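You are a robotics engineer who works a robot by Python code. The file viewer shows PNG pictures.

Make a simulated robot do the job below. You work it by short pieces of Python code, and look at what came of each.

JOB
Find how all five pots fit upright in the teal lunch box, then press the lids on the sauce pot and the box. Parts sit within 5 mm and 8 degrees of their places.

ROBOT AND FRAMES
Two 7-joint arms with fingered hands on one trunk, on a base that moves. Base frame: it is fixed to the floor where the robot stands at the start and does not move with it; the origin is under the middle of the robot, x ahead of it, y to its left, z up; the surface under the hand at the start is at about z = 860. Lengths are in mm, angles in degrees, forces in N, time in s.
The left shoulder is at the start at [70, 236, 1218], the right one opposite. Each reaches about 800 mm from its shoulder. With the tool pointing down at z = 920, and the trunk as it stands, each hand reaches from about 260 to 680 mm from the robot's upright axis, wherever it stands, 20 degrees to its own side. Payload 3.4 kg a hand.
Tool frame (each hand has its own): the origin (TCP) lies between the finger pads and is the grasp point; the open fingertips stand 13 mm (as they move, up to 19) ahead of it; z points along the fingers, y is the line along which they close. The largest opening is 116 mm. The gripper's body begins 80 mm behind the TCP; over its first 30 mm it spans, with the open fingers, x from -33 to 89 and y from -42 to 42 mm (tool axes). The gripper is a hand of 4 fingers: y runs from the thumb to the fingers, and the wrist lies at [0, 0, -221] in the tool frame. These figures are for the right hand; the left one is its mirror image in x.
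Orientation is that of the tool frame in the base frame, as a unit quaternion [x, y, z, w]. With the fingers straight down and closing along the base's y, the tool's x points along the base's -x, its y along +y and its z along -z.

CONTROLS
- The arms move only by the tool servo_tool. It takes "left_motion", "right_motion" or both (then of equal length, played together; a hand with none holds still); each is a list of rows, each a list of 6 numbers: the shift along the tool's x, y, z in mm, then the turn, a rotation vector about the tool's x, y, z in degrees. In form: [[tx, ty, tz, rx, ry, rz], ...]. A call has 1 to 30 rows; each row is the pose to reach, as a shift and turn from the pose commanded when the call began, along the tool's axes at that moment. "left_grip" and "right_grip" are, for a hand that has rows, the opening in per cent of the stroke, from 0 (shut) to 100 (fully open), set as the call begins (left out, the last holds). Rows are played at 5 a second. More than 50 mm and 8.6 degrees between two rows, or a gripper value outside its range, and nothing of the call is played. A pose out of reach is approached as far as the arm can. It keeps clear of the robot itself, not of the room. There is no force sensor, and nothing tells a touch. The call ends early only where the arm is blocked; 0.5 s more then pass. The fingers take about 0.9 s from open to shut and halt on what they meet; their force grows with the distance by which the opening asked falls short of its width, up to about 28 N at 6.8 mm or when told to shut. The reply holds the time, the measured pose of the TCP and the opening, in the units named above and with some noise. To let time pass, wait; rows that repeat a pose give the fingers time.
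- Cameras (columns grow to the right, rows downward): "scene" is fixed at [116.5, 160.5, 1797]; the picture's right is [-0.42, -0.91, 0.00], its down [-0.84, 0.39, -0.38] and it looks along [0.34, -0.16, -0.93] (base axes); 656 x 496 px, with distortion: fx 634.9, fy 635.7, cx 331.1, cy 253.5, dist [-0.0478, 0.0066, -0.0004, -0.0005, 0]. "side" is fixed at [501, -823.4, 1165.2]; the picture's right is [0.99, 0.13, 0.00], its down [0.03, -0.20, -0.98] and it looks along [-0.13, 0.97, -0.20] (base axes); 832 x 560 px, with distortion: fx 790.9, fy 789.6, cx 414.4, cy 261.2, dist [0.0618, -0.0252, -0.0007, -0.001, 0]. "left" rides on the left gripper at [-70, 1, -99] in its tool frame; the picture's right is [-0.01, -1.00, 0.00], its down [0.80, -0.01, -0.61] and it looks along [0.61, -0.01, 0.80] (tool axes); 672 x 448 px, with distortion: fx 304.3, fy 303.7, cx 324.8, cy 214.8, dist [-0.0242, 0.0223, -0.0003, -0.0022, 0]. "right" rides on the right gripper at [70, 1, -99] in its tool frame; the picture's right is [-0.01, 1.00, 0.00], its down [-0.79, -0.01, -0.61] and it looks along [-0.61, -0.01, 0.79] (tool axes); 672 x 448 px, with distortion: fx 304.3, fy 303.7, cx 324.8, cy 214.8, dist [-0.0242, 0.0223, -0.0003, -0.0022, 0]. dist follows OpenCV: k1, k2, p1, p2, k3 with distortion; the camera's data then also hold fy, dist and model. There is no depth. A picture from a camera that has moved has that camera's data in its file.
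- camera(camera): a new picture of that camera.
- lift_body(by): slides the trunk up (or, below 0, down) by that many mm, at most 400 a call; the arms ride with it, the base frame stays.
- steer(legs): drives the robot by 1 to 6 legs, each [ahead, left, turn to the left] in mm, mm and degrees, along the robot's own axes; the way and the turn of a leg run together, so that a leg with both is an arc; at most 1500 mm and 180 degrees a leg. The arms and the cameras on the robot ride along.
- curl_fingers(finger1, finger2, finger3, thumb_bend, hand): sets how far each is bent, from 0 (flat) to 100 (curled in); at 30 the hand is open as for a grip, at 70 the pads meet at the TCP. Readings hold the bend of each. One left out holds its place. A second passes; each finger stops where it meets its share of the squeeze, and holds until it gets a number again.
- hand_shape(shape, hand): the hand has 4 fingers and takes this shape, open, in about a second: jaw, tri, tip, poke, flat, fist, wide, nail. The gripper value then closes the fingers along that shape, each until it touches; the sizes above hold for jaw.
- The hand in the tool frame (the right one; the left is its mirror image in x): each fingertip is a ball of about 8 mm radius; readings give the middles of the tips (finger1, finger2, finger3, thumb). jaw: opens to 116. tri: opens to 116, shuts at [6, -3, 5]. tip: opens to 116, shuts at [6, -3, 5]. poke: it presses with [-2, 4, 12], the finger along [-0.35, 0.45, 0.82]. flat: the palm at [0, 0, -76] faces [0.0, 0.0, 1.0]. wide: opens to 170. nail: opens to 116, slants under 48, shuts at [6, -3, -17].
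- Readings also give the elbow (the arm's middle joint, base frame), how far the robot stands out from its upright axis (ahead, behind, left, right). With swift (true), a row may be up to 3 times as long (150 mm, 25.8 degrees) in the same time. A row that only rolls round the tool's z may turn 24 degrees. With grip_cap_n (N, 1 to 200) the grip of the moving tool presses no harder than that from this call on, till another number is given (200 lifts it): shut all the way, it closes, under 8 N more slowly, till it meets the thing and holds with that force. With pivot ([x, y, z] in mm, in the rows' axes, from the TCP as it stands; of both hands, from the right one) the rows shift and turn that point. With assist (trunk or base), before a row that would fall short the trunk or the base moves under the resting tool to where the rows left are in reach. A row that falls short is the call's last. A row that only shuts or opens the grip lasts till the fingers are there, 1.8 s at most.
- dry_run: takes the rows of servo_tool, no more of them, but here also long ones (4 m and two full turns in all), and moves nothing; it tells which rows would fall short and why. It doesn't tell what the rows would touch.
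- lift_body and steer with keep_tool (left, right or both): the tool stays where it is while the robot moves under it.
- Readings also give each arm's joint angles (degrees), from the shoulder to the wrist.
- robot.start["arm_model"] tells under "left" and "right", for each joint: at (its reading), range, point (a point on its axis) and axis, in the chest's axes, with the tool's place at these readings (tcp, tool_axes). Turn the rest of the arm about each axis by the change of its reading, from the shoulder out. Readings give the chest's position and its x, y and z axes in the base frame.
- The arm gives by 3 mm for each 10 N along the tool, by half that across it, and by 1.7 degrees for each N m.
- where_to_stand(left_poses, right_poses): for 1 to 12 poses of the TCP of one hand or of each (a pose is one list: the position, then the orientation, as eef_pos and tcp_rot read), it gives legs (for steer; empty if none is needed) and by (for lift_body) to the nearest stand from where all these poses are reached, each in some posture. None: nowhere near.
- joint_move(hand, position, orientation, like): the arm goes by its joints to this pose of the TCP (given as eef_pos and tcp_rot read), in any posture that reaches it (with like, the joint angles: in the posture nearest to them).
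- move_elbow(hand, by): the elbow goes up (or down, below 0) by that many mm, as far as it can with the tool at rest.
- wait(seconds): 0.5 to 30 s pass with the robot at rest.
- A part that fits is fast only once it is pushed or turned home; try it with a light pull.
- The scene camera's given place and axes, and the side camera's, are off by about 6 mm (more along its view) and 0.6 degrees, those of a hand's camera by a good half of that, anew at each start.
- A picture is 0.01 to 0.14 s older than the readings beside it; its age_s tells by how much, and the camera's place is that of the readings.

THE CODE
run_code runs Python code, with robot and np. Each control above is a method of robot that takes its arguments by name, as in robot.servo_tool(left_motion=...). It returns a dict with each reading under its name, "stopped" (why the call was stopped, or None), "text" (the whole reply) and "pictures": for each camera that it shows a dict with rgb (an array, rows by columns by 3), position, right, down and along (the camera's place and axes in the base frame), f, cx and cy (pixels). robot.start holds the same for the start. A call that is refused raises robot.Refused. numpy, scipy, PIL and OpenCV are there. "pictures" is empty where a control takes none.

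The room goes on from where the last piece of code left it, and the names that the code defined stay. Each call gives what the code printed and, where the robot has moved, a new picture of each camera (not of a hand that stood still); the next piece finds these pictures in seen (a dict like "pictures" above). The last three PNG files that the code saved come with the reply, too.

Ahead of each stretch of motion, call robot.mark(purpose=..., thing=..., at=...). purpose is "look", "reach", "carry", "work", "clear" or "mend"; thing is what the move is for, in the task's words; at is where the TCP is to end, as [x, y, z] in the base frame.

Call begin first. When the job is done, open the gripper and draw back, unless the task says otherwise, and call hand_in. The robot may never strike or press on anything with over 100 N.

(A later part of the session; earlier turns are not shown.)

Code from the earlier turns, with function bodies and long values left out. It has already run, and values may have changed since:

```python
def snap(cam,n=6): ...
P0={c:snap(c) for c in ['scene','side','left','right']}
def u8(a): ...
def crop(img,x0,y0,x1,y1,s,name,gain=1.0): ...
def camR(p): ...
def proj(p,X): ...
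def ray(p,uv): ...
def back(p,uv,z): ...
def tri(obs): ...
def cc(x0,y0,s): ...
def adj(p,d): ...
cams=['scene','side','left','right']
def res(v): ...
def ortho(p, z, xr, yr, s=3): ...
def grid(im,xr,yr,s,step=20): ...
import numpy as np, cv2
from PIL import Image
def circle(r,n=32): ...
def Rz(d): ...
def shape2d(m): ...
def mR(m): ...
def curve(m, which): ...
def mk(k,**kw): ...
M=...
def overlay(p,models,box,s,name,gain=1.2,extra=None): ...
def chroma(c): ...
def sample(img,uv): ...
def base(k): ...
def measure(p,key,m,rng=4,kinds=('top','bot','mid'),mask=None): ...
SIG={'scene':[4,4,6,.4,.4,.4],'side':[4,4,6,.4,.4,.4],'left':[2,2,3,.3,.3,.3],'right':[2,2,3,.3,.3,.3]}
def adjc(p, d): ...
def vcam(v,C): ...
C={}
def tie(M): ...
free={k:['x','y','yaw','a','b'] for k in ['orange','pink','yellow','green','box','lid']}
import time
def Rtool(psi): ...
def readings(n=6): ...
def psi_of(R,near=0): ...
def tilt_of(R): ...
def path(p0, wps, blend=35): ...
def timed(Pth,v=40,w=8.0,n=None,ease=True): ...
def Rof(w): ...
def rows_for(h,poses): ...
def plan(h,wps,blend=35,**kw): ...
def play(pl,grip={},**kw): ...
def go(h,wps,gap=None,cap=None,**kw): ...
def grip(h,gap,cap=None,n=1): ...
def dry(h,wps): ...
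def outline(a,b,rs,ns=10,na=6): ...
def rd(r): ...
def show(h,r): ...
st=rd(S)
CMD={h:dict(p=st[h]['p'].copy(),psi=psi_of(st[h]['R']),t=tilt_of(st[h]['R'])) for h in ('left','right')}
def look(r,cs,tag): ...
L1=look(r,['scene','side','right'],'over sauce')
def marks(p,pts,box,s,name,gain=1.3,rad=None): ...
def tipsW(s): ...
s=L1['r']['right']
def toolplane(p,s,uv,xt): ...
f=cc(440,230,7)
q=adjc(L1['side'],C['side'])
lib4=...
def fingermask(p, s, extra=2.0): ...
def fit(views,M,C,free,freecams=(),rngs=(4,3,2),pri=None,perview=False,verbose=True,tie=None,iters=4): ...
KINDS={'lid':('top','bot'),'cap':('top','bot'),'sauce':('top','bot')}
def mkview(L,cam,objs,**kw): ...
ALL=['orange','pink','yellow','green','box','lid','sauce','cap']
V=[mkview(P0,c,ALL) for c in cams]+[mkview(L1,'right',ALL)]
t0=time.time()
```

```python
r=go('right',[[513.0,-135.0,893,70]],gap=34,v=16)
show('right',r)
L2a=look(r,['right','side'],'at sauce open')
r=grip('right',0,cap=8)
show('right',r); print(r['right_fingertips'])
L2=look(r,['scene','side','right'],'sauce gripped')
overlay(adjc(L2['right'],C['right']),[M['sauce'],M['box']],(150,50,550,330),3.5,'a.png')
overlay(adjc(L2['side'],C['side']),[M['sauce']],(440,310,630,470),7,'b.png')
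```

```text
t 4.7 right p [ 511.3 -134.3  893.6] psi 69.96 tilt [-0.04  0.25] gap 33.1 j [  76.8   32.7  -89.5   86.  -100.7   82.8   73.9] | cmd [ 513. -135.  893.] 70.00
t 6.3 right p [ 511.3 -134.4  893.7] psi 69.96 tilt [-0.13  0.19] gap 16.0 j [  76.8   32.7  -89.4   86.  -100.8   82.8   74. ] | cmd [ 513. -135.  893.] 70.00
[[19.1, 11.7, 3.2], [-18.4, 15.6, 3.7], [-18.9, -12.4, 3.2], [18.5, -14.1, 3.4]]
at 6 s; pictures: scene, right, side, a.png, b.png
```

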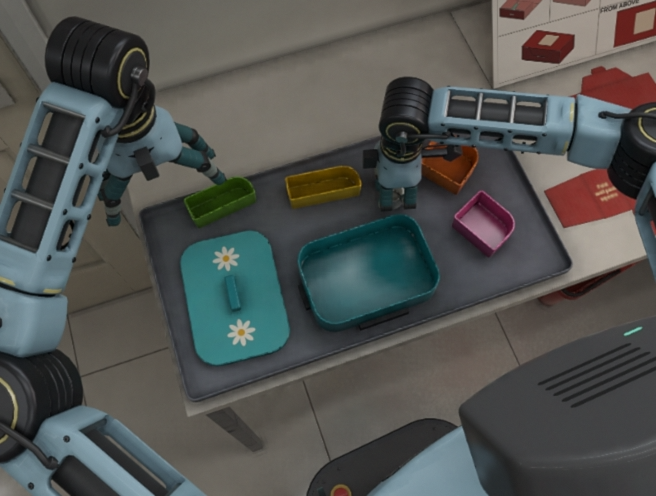

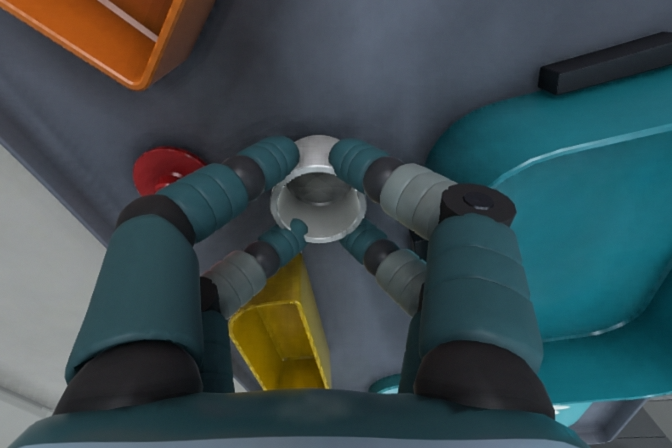

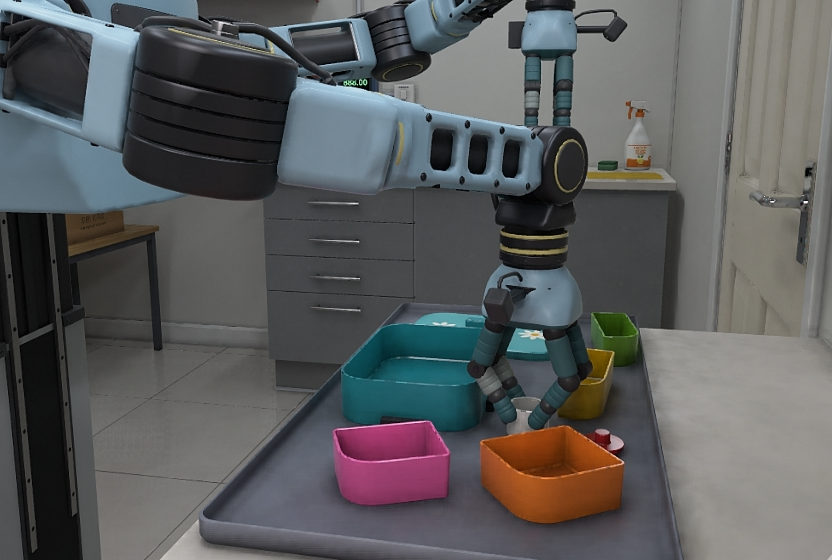

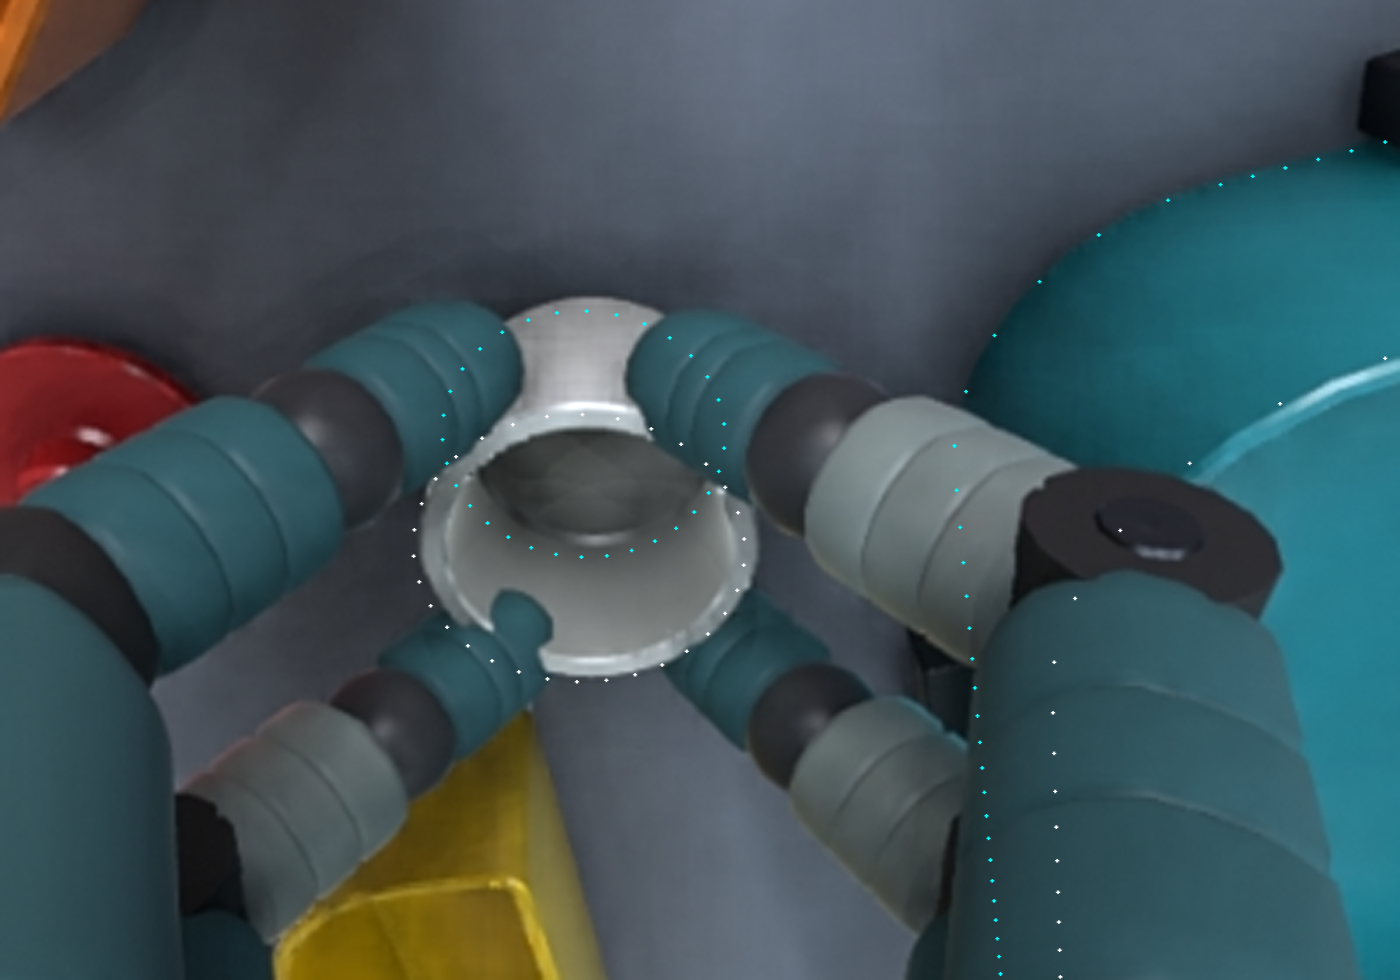

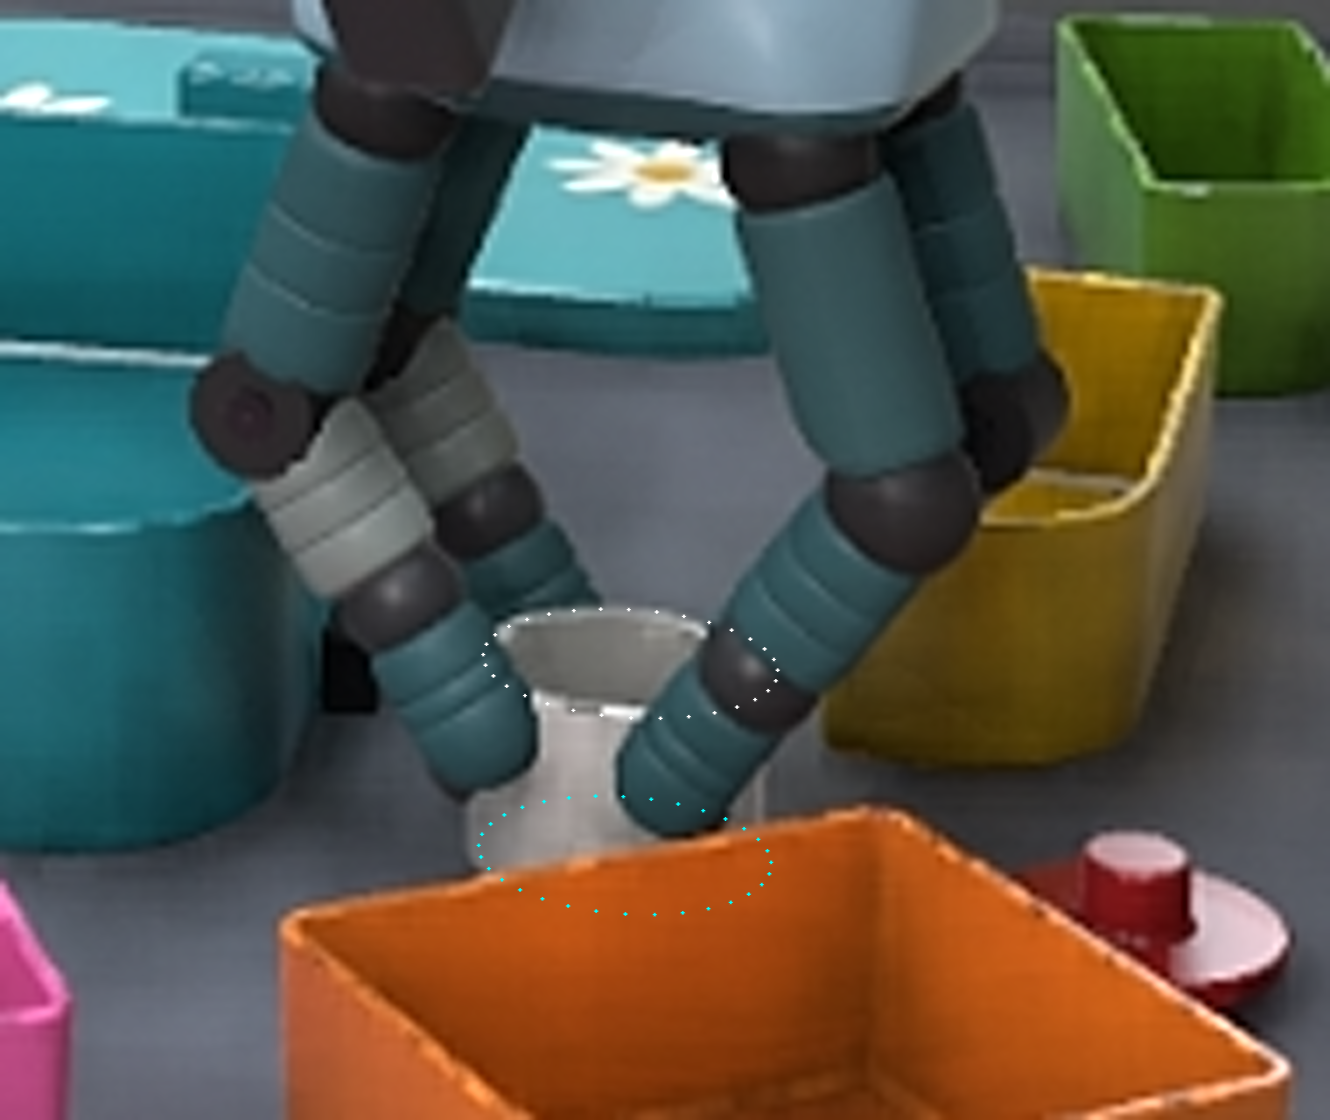

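```python
def boxpt(x,y):
    b=M['box']; return np.array([b['x'],b['y']])+Rz(b['yaw'])[:2,:2]@[x,y]
T=boxpt(-5,0); print(T)
robot.mark(purpose='carry',thing='sauce pot',at=[*T,896.5])
r=go('right',[[513,-135,962,70],[T[0]+.8,T[1]-.5,962,85],[T[0]+.8,T[1]-.5,912,85]],v=30,blend=28)
show('right',r); print(r['right_fingertips'])
L3=look(r,['scene','side','right'],'sauce over place')
overlay(adjc(L3['right'],C['right']),[M['box']],(0,0,672,448),2.3,'a.png')
```

```text
[404.78 -34.05]
t 8.8 right p [403.2 -31.8 912.4] psi 85.06 tilt [-0.01 -0.16] gap 16.0 j [  77.2   25.2  -91.1  105.4 -103.3   86.9   85.7] | cmd [405.58 -34.55 912.  ] 85.00
[[19.1, 11.7, 3.2], [-18.4, 15.6, 3.7], [-18.9, -12.4, 3.2], [18.5, -14.1, 3.4]]
at 9 s; pictures: scene, right, side, a.png
```

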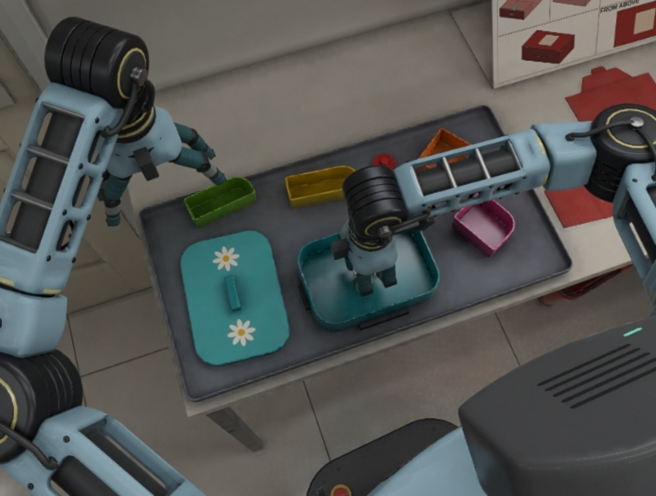

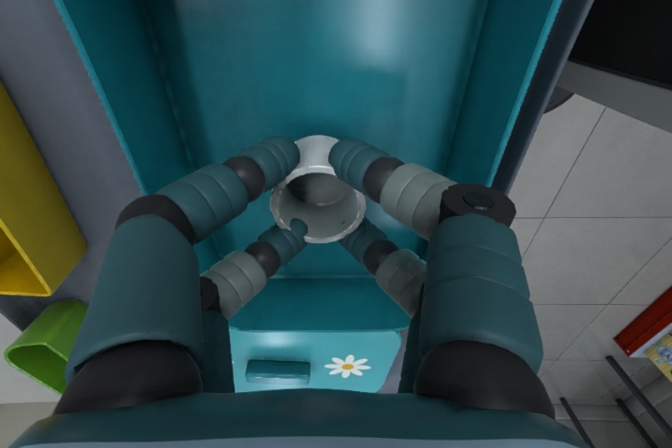

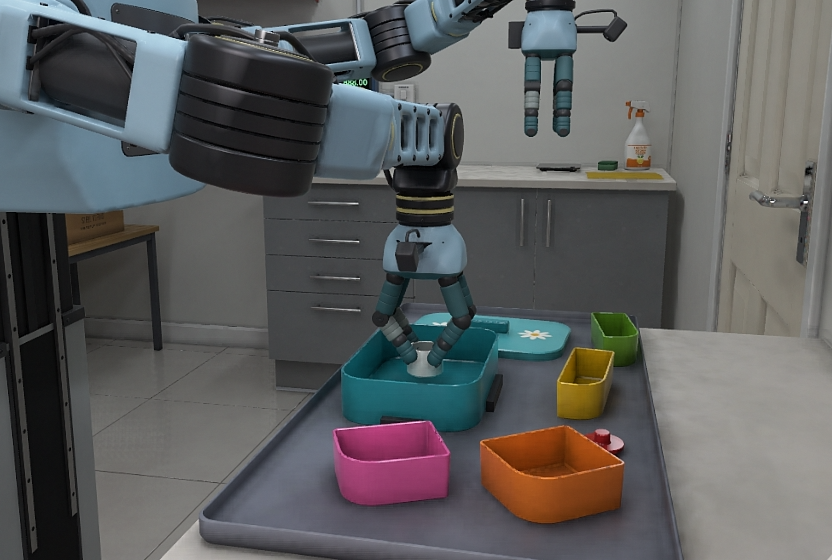

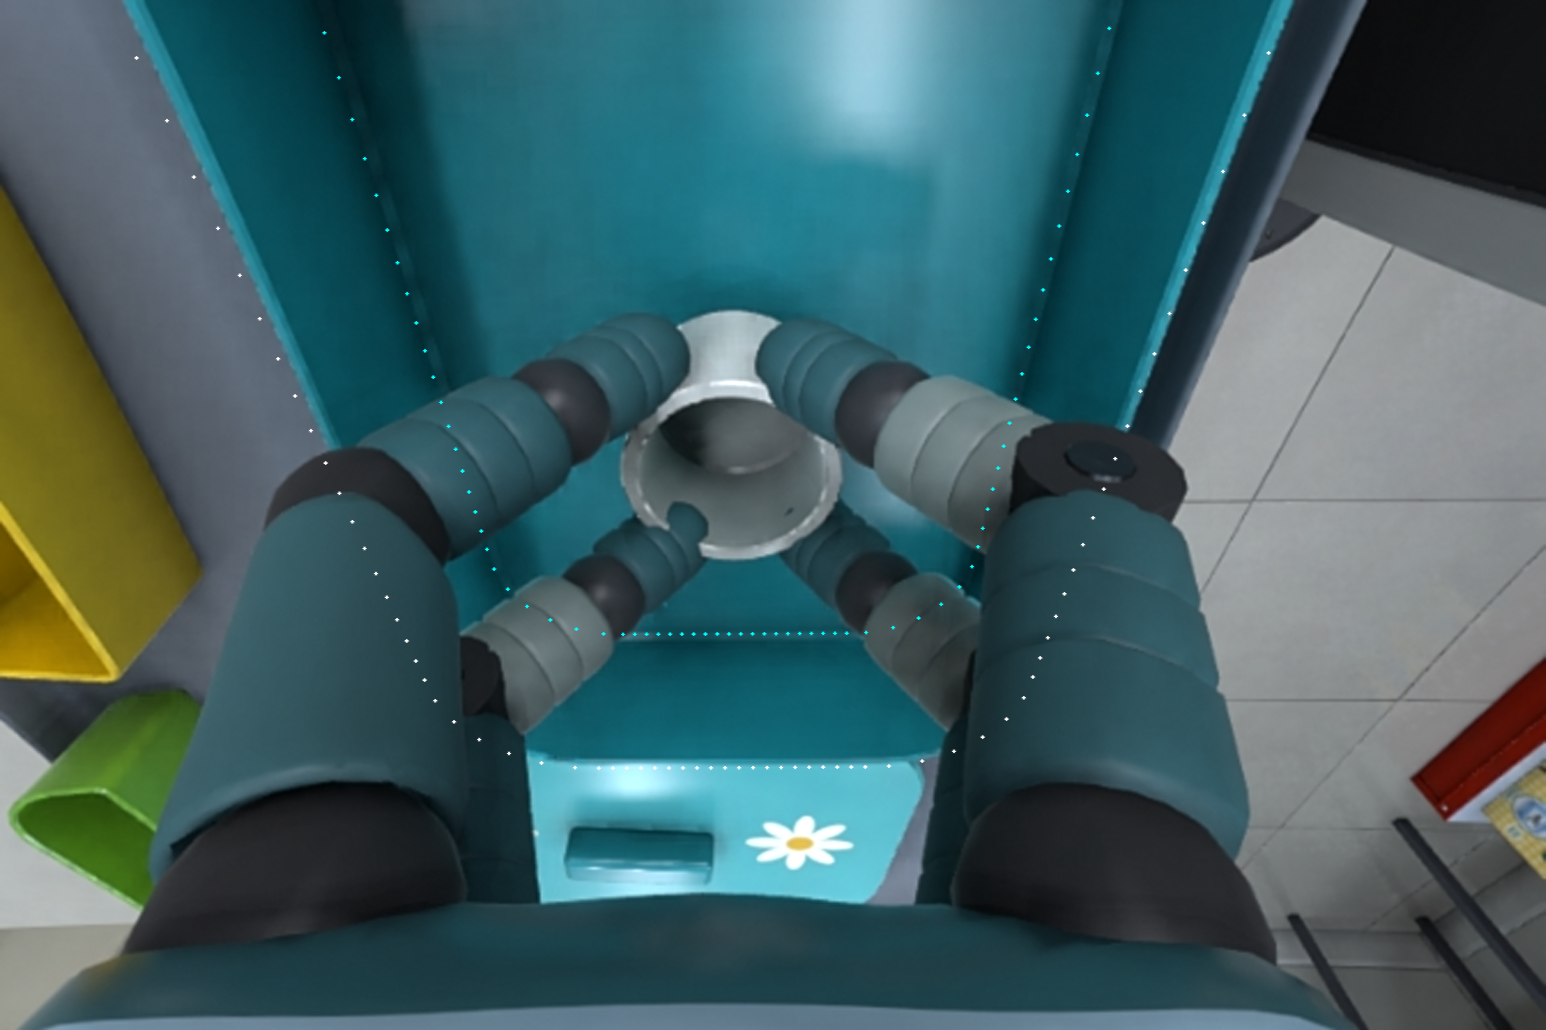

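```python
lib4=lib4.replace("v['d']/[.25,.25,.25,.06,.06,.06]","v['d']/v.get('sg',PVS)"); exec(lib4)
PVS=np.array([.8,.8,.8,.12,.12,.12])
M['box']['w']=3
for k in ['orange','pink','yellow','green']: M[k]['w']=2.6
V+=[mkview(L2a,'right',['orange','yellow','box','sauce','cap']),mkview(L3,'right',['yellow','green','box','lid'])]
M['sauce']['w']=3
G,r=fit(V,M,C,free,cams,tie=tie,perview=True,rngs=(8,4,2))
def tcp_from_view(v,h):
    # the TCP that the fitted view implies, with the mean mount
    q=vcam(v,C); q0=adjc(v['p'],C[v['cam']]); s=v['L']['r'][h]
    dR=camR(q).T@camR(q0); return q['position']+dR@(s['p']-q0['position']), dR@s['R']
for v in V:
    if v['cam']=='right':
        s=v['L']['r']['right']; p_,R_=tcp_from_view(v,'right')
        print('cam in tool',(v['p']['position']-s['p'])@s['R'],'read',s['p'],'fit-read',p_-s['p'],'cmd-read',v['L']['cmd']['right']['p']-s['p'] if 'cmd' in v['L'] else '')
overlay(vcam(V[-1],C),[M[k] for k in V[-1]['objs']],(0,0,672,448),2.3,'a.png',extra=np.array(V[-1]['pts']))
marks(adjc(L3['side'],C['side']),tipsW(L3['r']['right']),(350,290,500,400),9,'b.png',1.5,8)
```

```text
orange x=526.75(0.90) y=-250.14(0.93) yaw=-149.50(0.28) a=83.54(0.36) b=78.44(0.34) z=901.47(1.76) h=35.21(0.29) tp=1.62(0.21) R=27.57(0.58)
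pink x=401.44(0.84) y=-247.97(0.90) yaw=-159.50(0.33) a=83.48(0.42) b=68.55(0.40)
yellow x=570.88(0.95) y=-39.43(0.90) yaw=-101.68(0.20) a=118.54(0.44) b=43.57(0.22)
green x=616.33(1.21) y=122.52(1.18) yaw=-86.99(0.36) a=108.68(0.62) b=43.33(0.38)
box x=404.17(0.81) y=-39.23(0.84) yaw=-95.04(0.17) a=198.79(0.60) b=138.08(0.48) z=910.05(1.74) h=44.47(0.67) tp=1.22(0.32) R=33.04(0.52)
lid x=460.83(1.09) y=162.78(1.17) yaw=-10.27(0.20) a=203.78(0.78) b=144.80(0.53) z=874.79(1.83) h=0.46(0.85) R=36.15(0.76)
sauce x=512.79(0.84) y=-134.48(0.83) z=893.95(1.78) a=38.08(0.26) h=26.59(0.73)
cap x=575.81(0.95) y=-154.40(0.90) z=870.86(1.82) a=37.41(0.32)
scene [ 3.79 -2.49 -9.01  0.2   0.08 -0.17]
side [-1.53 -0.28 -5.62  0.2  -0.08 -0.07]
left [ 0.07 -0.98  2.23  0.11 -0.28 -0.01]
right [ 2.79 -0.5  -0.94 -0.12  0.11  0.01]
 view 0 scene 581 med 0.18 
 view 1 side 566 med 0.18 
 view 2 left 324 med 0.13 [ 0.01 -0.16  0.16  0.02 -0.04 -0.  ]
 view 3 right 390 med 0.15 [ 0.29 -0.06  0.26 -0.01 -0.01 -0.02]
 view 4 right 270 med 0.18 [ 0.34 -0.19 -0.31 -0.02 -0.   -0.01]
 view 5 right 136 med 0.22 [0.41 0.09 0.94 0.03 0.   0.06]
 view 6 right 84 med 0.15 [-0.59  0.09 -0.95 -0.02  0.03 -0.04]
cam in tool [ 70.6   -0.2  -98.36] read [ 463.1 -170.3 1134.6] fit-read [ 0.14  0.27 -0.23] cmd-read 
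cam in tool [ 71.01   0.52 -98.87] read [ 513.5 -133.5  943.8] fit-read [-0.42 -0.18  0.16] cmd-read [ 0.1 -1.2  1.2]
cam in tool [ 71.34  -0.12 -98.75] read [ 511.3 -134.3  893.6] fit-read [-0.18  0.7  -0.73] cmd-read [ 1.7 -0.7 -0.6]
cam in tool [ 71.41   0.37 -97.81] read [403.2 -31.8 912.4] fit-read [ 0.48 -0.53  0.83] cmd-read [ 2.38 -2.75 -0.4 ]
at 9 s; pictures: a.png, b.png
```

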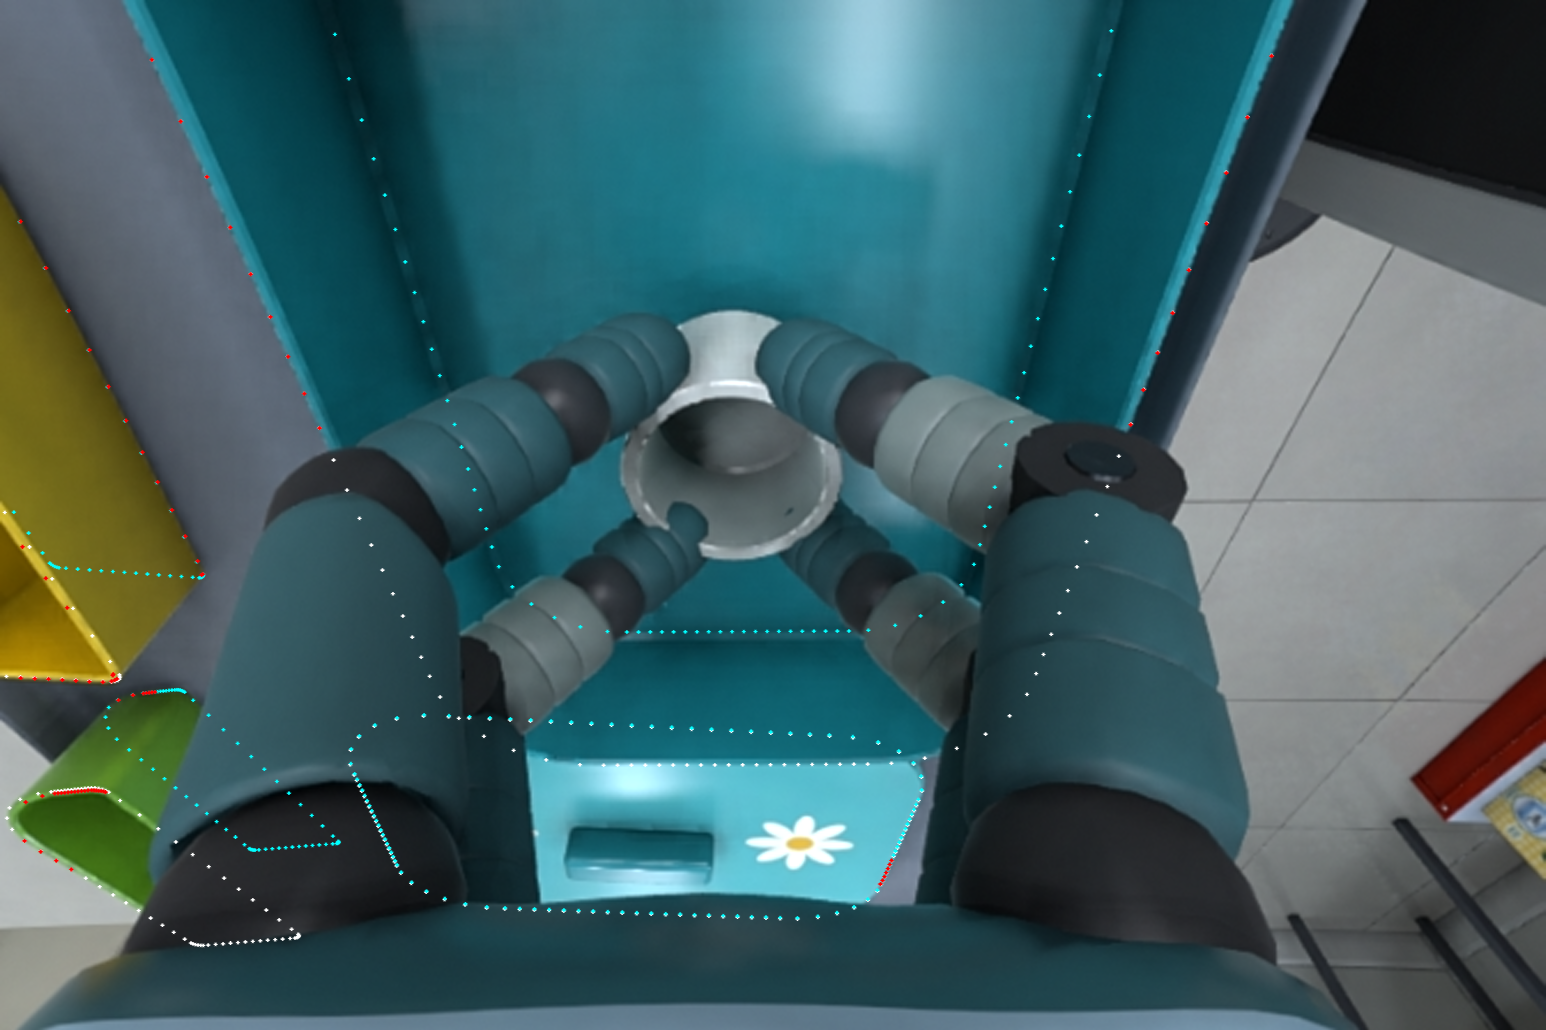

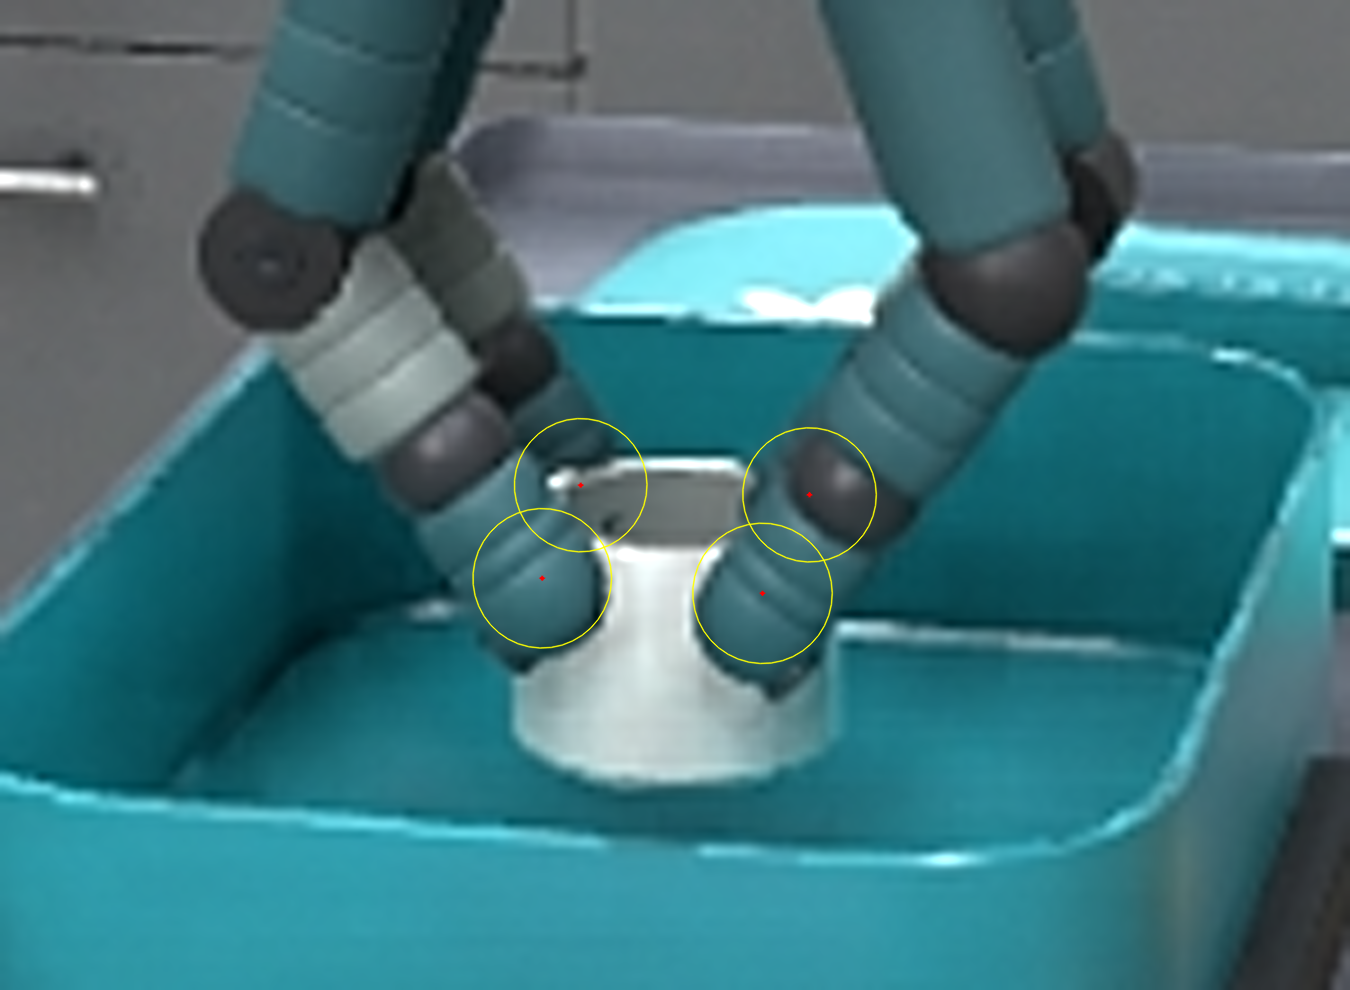

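```python
lib4=lib4.replace("r.append(cr[kk])","r.append(cr[kk]+(M['_b'][views[vi]['cam']] if wh=='top' else 0))"); exec(lib4)
M['_b']={c:0.2 for c in cams}
M['lid'].update(h=10); free['lid']=['x','y','yaw','a','b','z','R']; free['_b']=cams
s=L3['r']['right']
M['sauce@h']=dict(M['sauce'],x=s['p'][0]+.5,y=s['p'][1]-.8,z=s['p'][2]+1,h=27.5)
V[-1]['objs']=['yellow','green','box','sauce@h']
V.append(mkview(L3,'side',['sauce@h']))
V[-1]['mask']=None
fr=dict(free); fr['sauce@h']=['x','y','z']
def tie2(M):
    tie(M)
    for k in M:
        if '@' in k:
            for a in ['a','b','h','tp','R','r','w']:
                if a in M[base(k)]: M[k][a]=M[base(k)][a]
G,r=fit(V,M,C,fr,cams,tie=tie2,perview=True,rngs=(4,3,2))
def inbox(m):
    b=M['box']; return np.r_[Rz(b['yaw'])[:2,:2].T@[m['x']-b['x'],m['y']-b['y']],m['z']-b['z'],(m['yaw']-b['yaw']+45)%90-45]
print(inbox(M['sauce@h']))
overlay(vcam(V[-2],C),[M['sauce@h']],(230,110,410,270),7,'a.png',extra=np.array(V[-2]['pts']))
overlay(vcam(V[-1],C),[M['sauce@h']],(380,310,470,390),12,'b.png',extra=np.array(V[-1]['pts']))
```

```text
orange x=526.75(0.90) y=-249.99(0.94) yaw=-149.48(0.28) a=83.30(0.39) b=78.14(0.37) z=901.87(1.76) h=35.26(0.29) tp=1.72(0.22) R=27.55(0.57)
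pink x=401.65(0.85) y=-247.91(0.91) yaw=-159.45(0.33) a=83.19(0.44) b=68.24(0.44)
yellow x=570.77(0.95) y=-39.56(0.90) yaw=-101.63(0.20) a=118.10(0.48) b=43.32(0.26)
green x=616.24(1.21) y=122.29(1.18) yaw=-86.97(0.36) a=108.22(0.67) b=43.11(0.42)
box x=404.35(0.81) y=-39.36(0.84) yaw=-95.02(0.17) a=198.42(0.63) b=137.64(0.51) z=910.27(1.74) h=44.34(0.67) tp=1.18(0.32) R=32.99(0.52)
lid x=461.09(1.09) y=162.32(1.17) yaw=-10.25(0.20) a=202.43(0.82) b=144.03(0.62) z=875.38(1.82) R=35.85(0.79)
sauce x=512.84(0.84) y=-134.54(0.83) z=894.47(1.78) a=37.62(0.30) h=27.25(0.59)
cap x=575.74(0.95) y=-154.42(0.90) z=871.38(1.82) a=37.07(0.36)
_b scene=0.17(0.13) side=-0.01(0.15) left=0.22(0.22) right=0.39(0.19)
sauce@h x=403.78(0.90) y=-33.99(1.07) z=913.84(1.79)
scene [ 4.82 -2.2  -8.55  0.23  0.04 -0.21]
side [-1.74 -0.13 -3.97  0.21 -0.06 -0.11]
left [ 0.14 -1.    2.58  0.12 -0.23  0.03]
right [ 2.83 -0.21 -1.09 -0.13  0.07 -0.01]
 view 0 scene 581 med 0.16 
 view 1 side 555 med 0.18 
 view 2 left 323 med 0.15 [ 0.02 -0.16  0.18  0.02 -0.04  0.01]
 view 3 right 386 med 0.15 [ 0.34  0.09  0.16 -0.02  0.02 -0.03]
 view 4 right 276 med 0.17 [ 0.36 -0.25 -0.38 -0.03 -0.   -0.01]
 view 5 right 137 med 0.20 [0.37 0.04 0.85 0.02 0.01 0.06]
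 view 6 right 84 med 0.17 [-0.62  0.09 -0.7   0.01 -0.02 -0.02]
 view 7 side 14 med 0.15 
[-5.3  -1.04  3.57  5.02]
at 9 s; pictures: a.png, b.png
```

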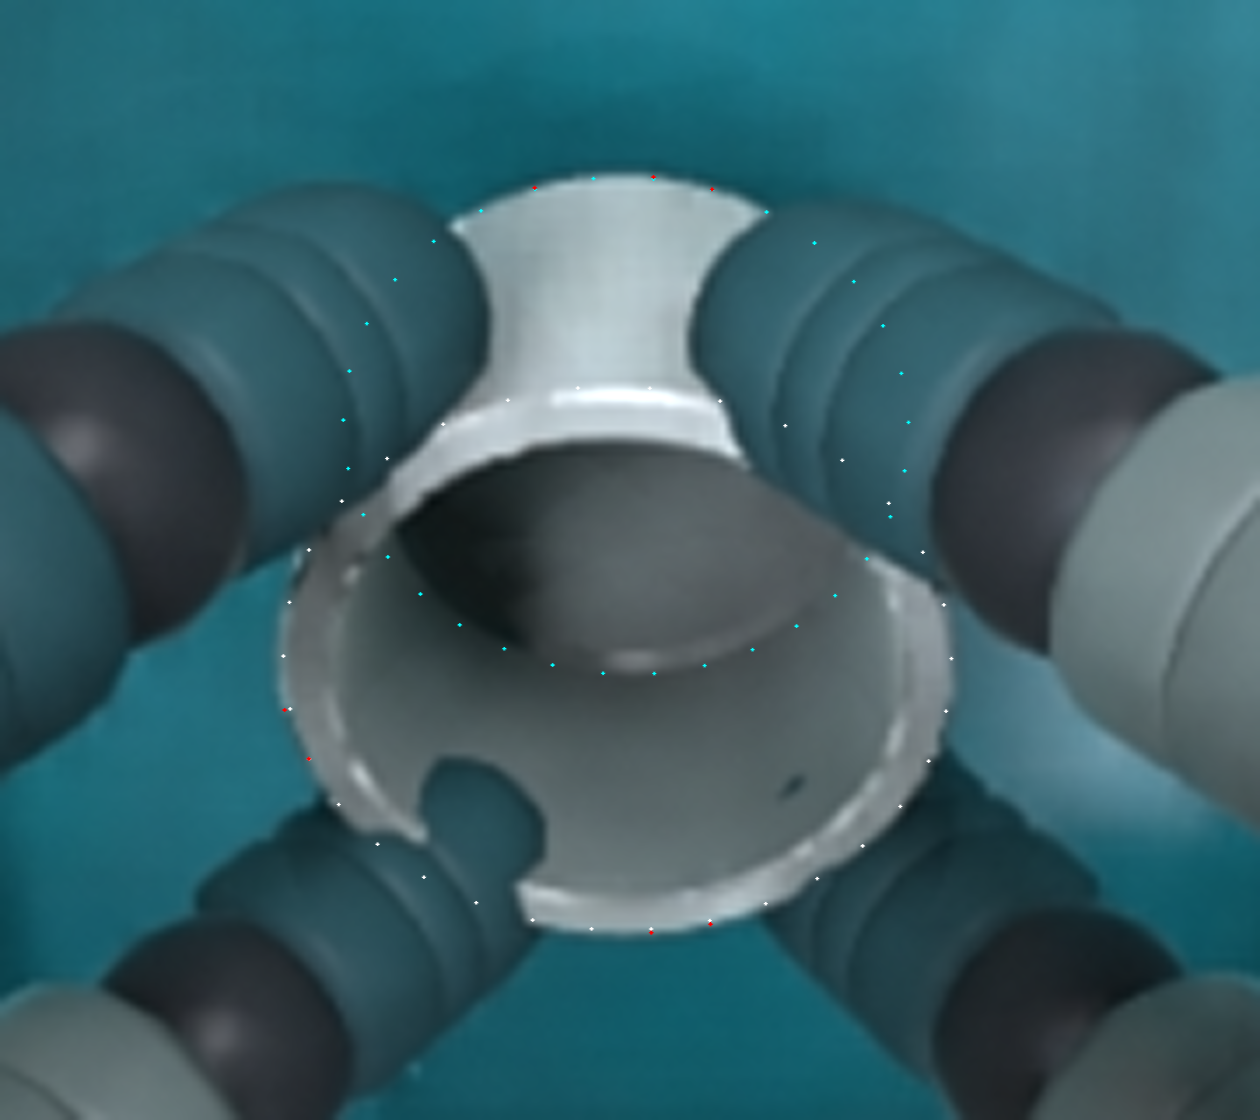

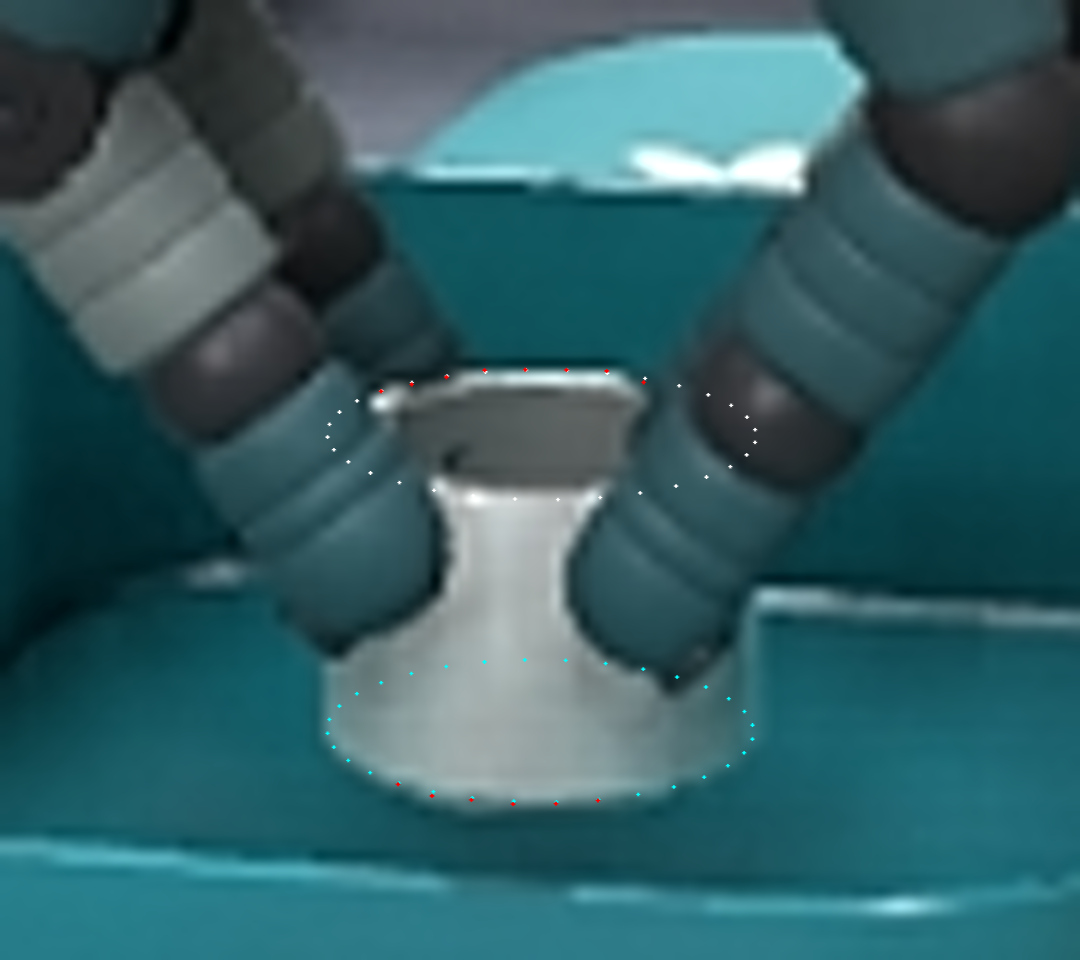

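```python
c=CMD['right']['p'].copy()
r=go('right',[[c[0]+.9,c[1]-.5,c[2]-17,85]],v=7)
show('right',r)
L4a=look(r,['right','side'],'sauce down')
robot.mark(purpose='clear',thing='sauce pot',at=[405,-34,950])
r=grip('right',40)
show('right',r)
L4=look(r,['scene','side','right'],'sauce released')
M['sauce@b']=dict(M['sauce'],x=404.7,y=-34.3,z=897.5)
v=[mkview(L4,'right',['yellow','green','box','sauce@b']),mkview(L4,'side',['sauce@b'])]
G,_=fit(v,M,C,{'sauce@b':['x','y','z']},perview=True,rngs=(5,3,2)); print(inbox(M['sauce@b']))
overlay(vcam(v[0],C),[M['sauce@b'],M['box']],(100,0,572,380),3,'a.png',extra=np.array(v[0]['pts']))
```

```text
t 10.3 right p [405.9 -33.  896.8] psi 85.06 tilt [-0.01 -0.16] gap 15.8 j [  75.8   25.1  -92.2  104.2 -105.    85.2   85.1] | cmd [406.48 -35.05 895.  ] 85.00
t 11.5 right p [406.1 -34.8 896. ] psi 85.06 tilt [-0.01 -0.16] gap 39.8 j [  75.7   25.1  -92.3  104.2 -105.    85.2   85. ] | cmd [406.48 -35.05 895.  ] 85.00
sauce@b x=405.68(0.19) y=-35.15(0.63) z=897.89(0.35)
 view 0 right 63 med 0.15 [ 0.1  -0.78  0.24  0.   -0.03 -0.02]
 view 1 side 12 med 0.18 
[ -4.31   0.95 -12.38   5.02]
at 12 s; pictures: scene, right, side, a.png
```

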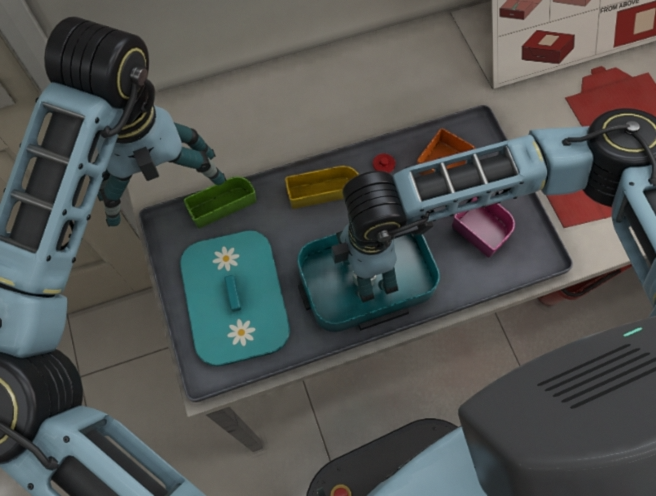

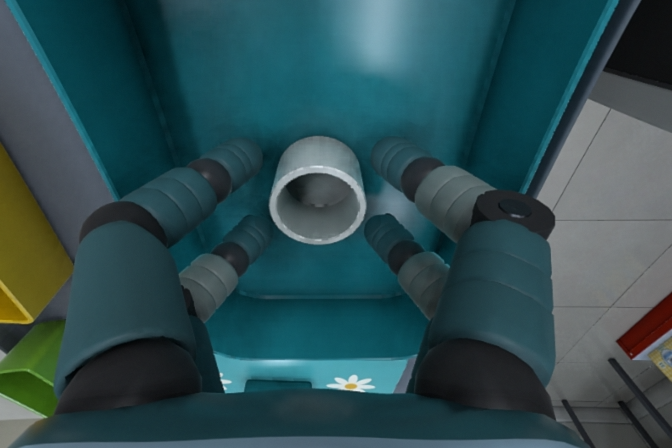

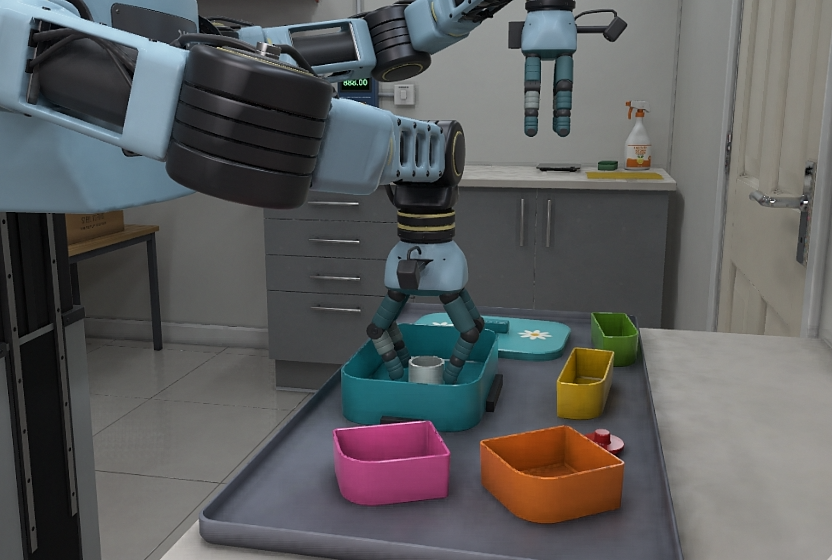

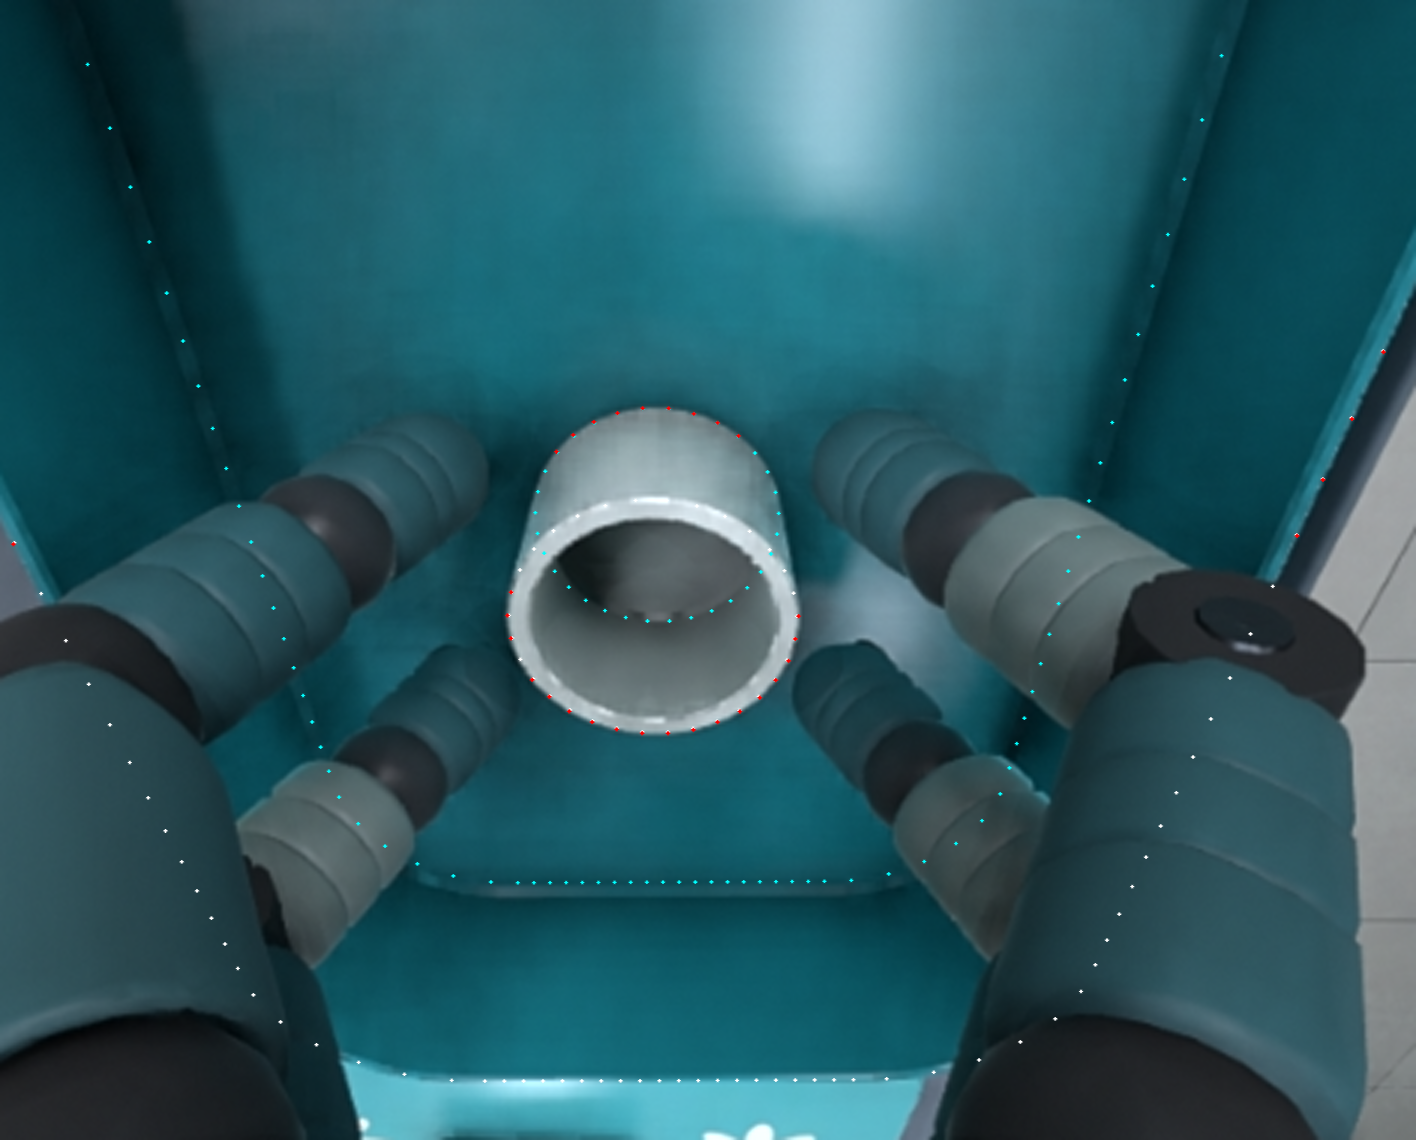

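```python
def loc(m,x,y): return np.array([m['x'],m['y']])+Rz(m['yaw'])[:2,:2]@[x,y]
g=loc(M['green'],11,-20.25); pk=loc(M['pink'],0,-2); print(g,pk)
c=CMD['right']['p']
wl=[[g[0],g[1],1000,-78],[g[0],g[1],940,-87]]
wr=[[c[0],c[1],975,85],[pk[0],pk[1],975,110.5],[pk[0],pk[1],950,110.5]]
pl=plan('left',wl); pr=plan('right',wr,n=len(pl),blend=30); print(len(pl))
robot.mark(purpose='reach',thing='green pot',at=[g[0],g[1],895])
r=play({'left':pl,'right':pr},{'left':14})
show('left',r);show('right',r)
L5=look(r,['scene','side','left','right'],'over green')
overlay(adjc(L5['left'],C['left']),[M[k] for k in ['green','lid']],(0,0,672,448),2.3,'a.png')
```

```text
[596.6  110.23] [ 400.94 -246.04]
13
t 15.5 left p [595.6 112.2 940.4] psi -87.00 tilt [-0.08  0.08] gap 13.5 j [  83.5   15.2  -89.1   54.1  -94.6   85.7 -138. ] | cmd [596.6  110.23 940.  ] -87.00
t 15.5 right p [ 400.1 -246.3  949.1] psi 110.27 tilt [-0.07 -0.09] gap 40.1 j [ 77.3  67.4 -84.9 122.5 -98.   86.8  34.7] | cmd [ 400.94 -246.04  950.  ] 110.50
at 16 s; pictures: scene, right, left, side, a.png
```

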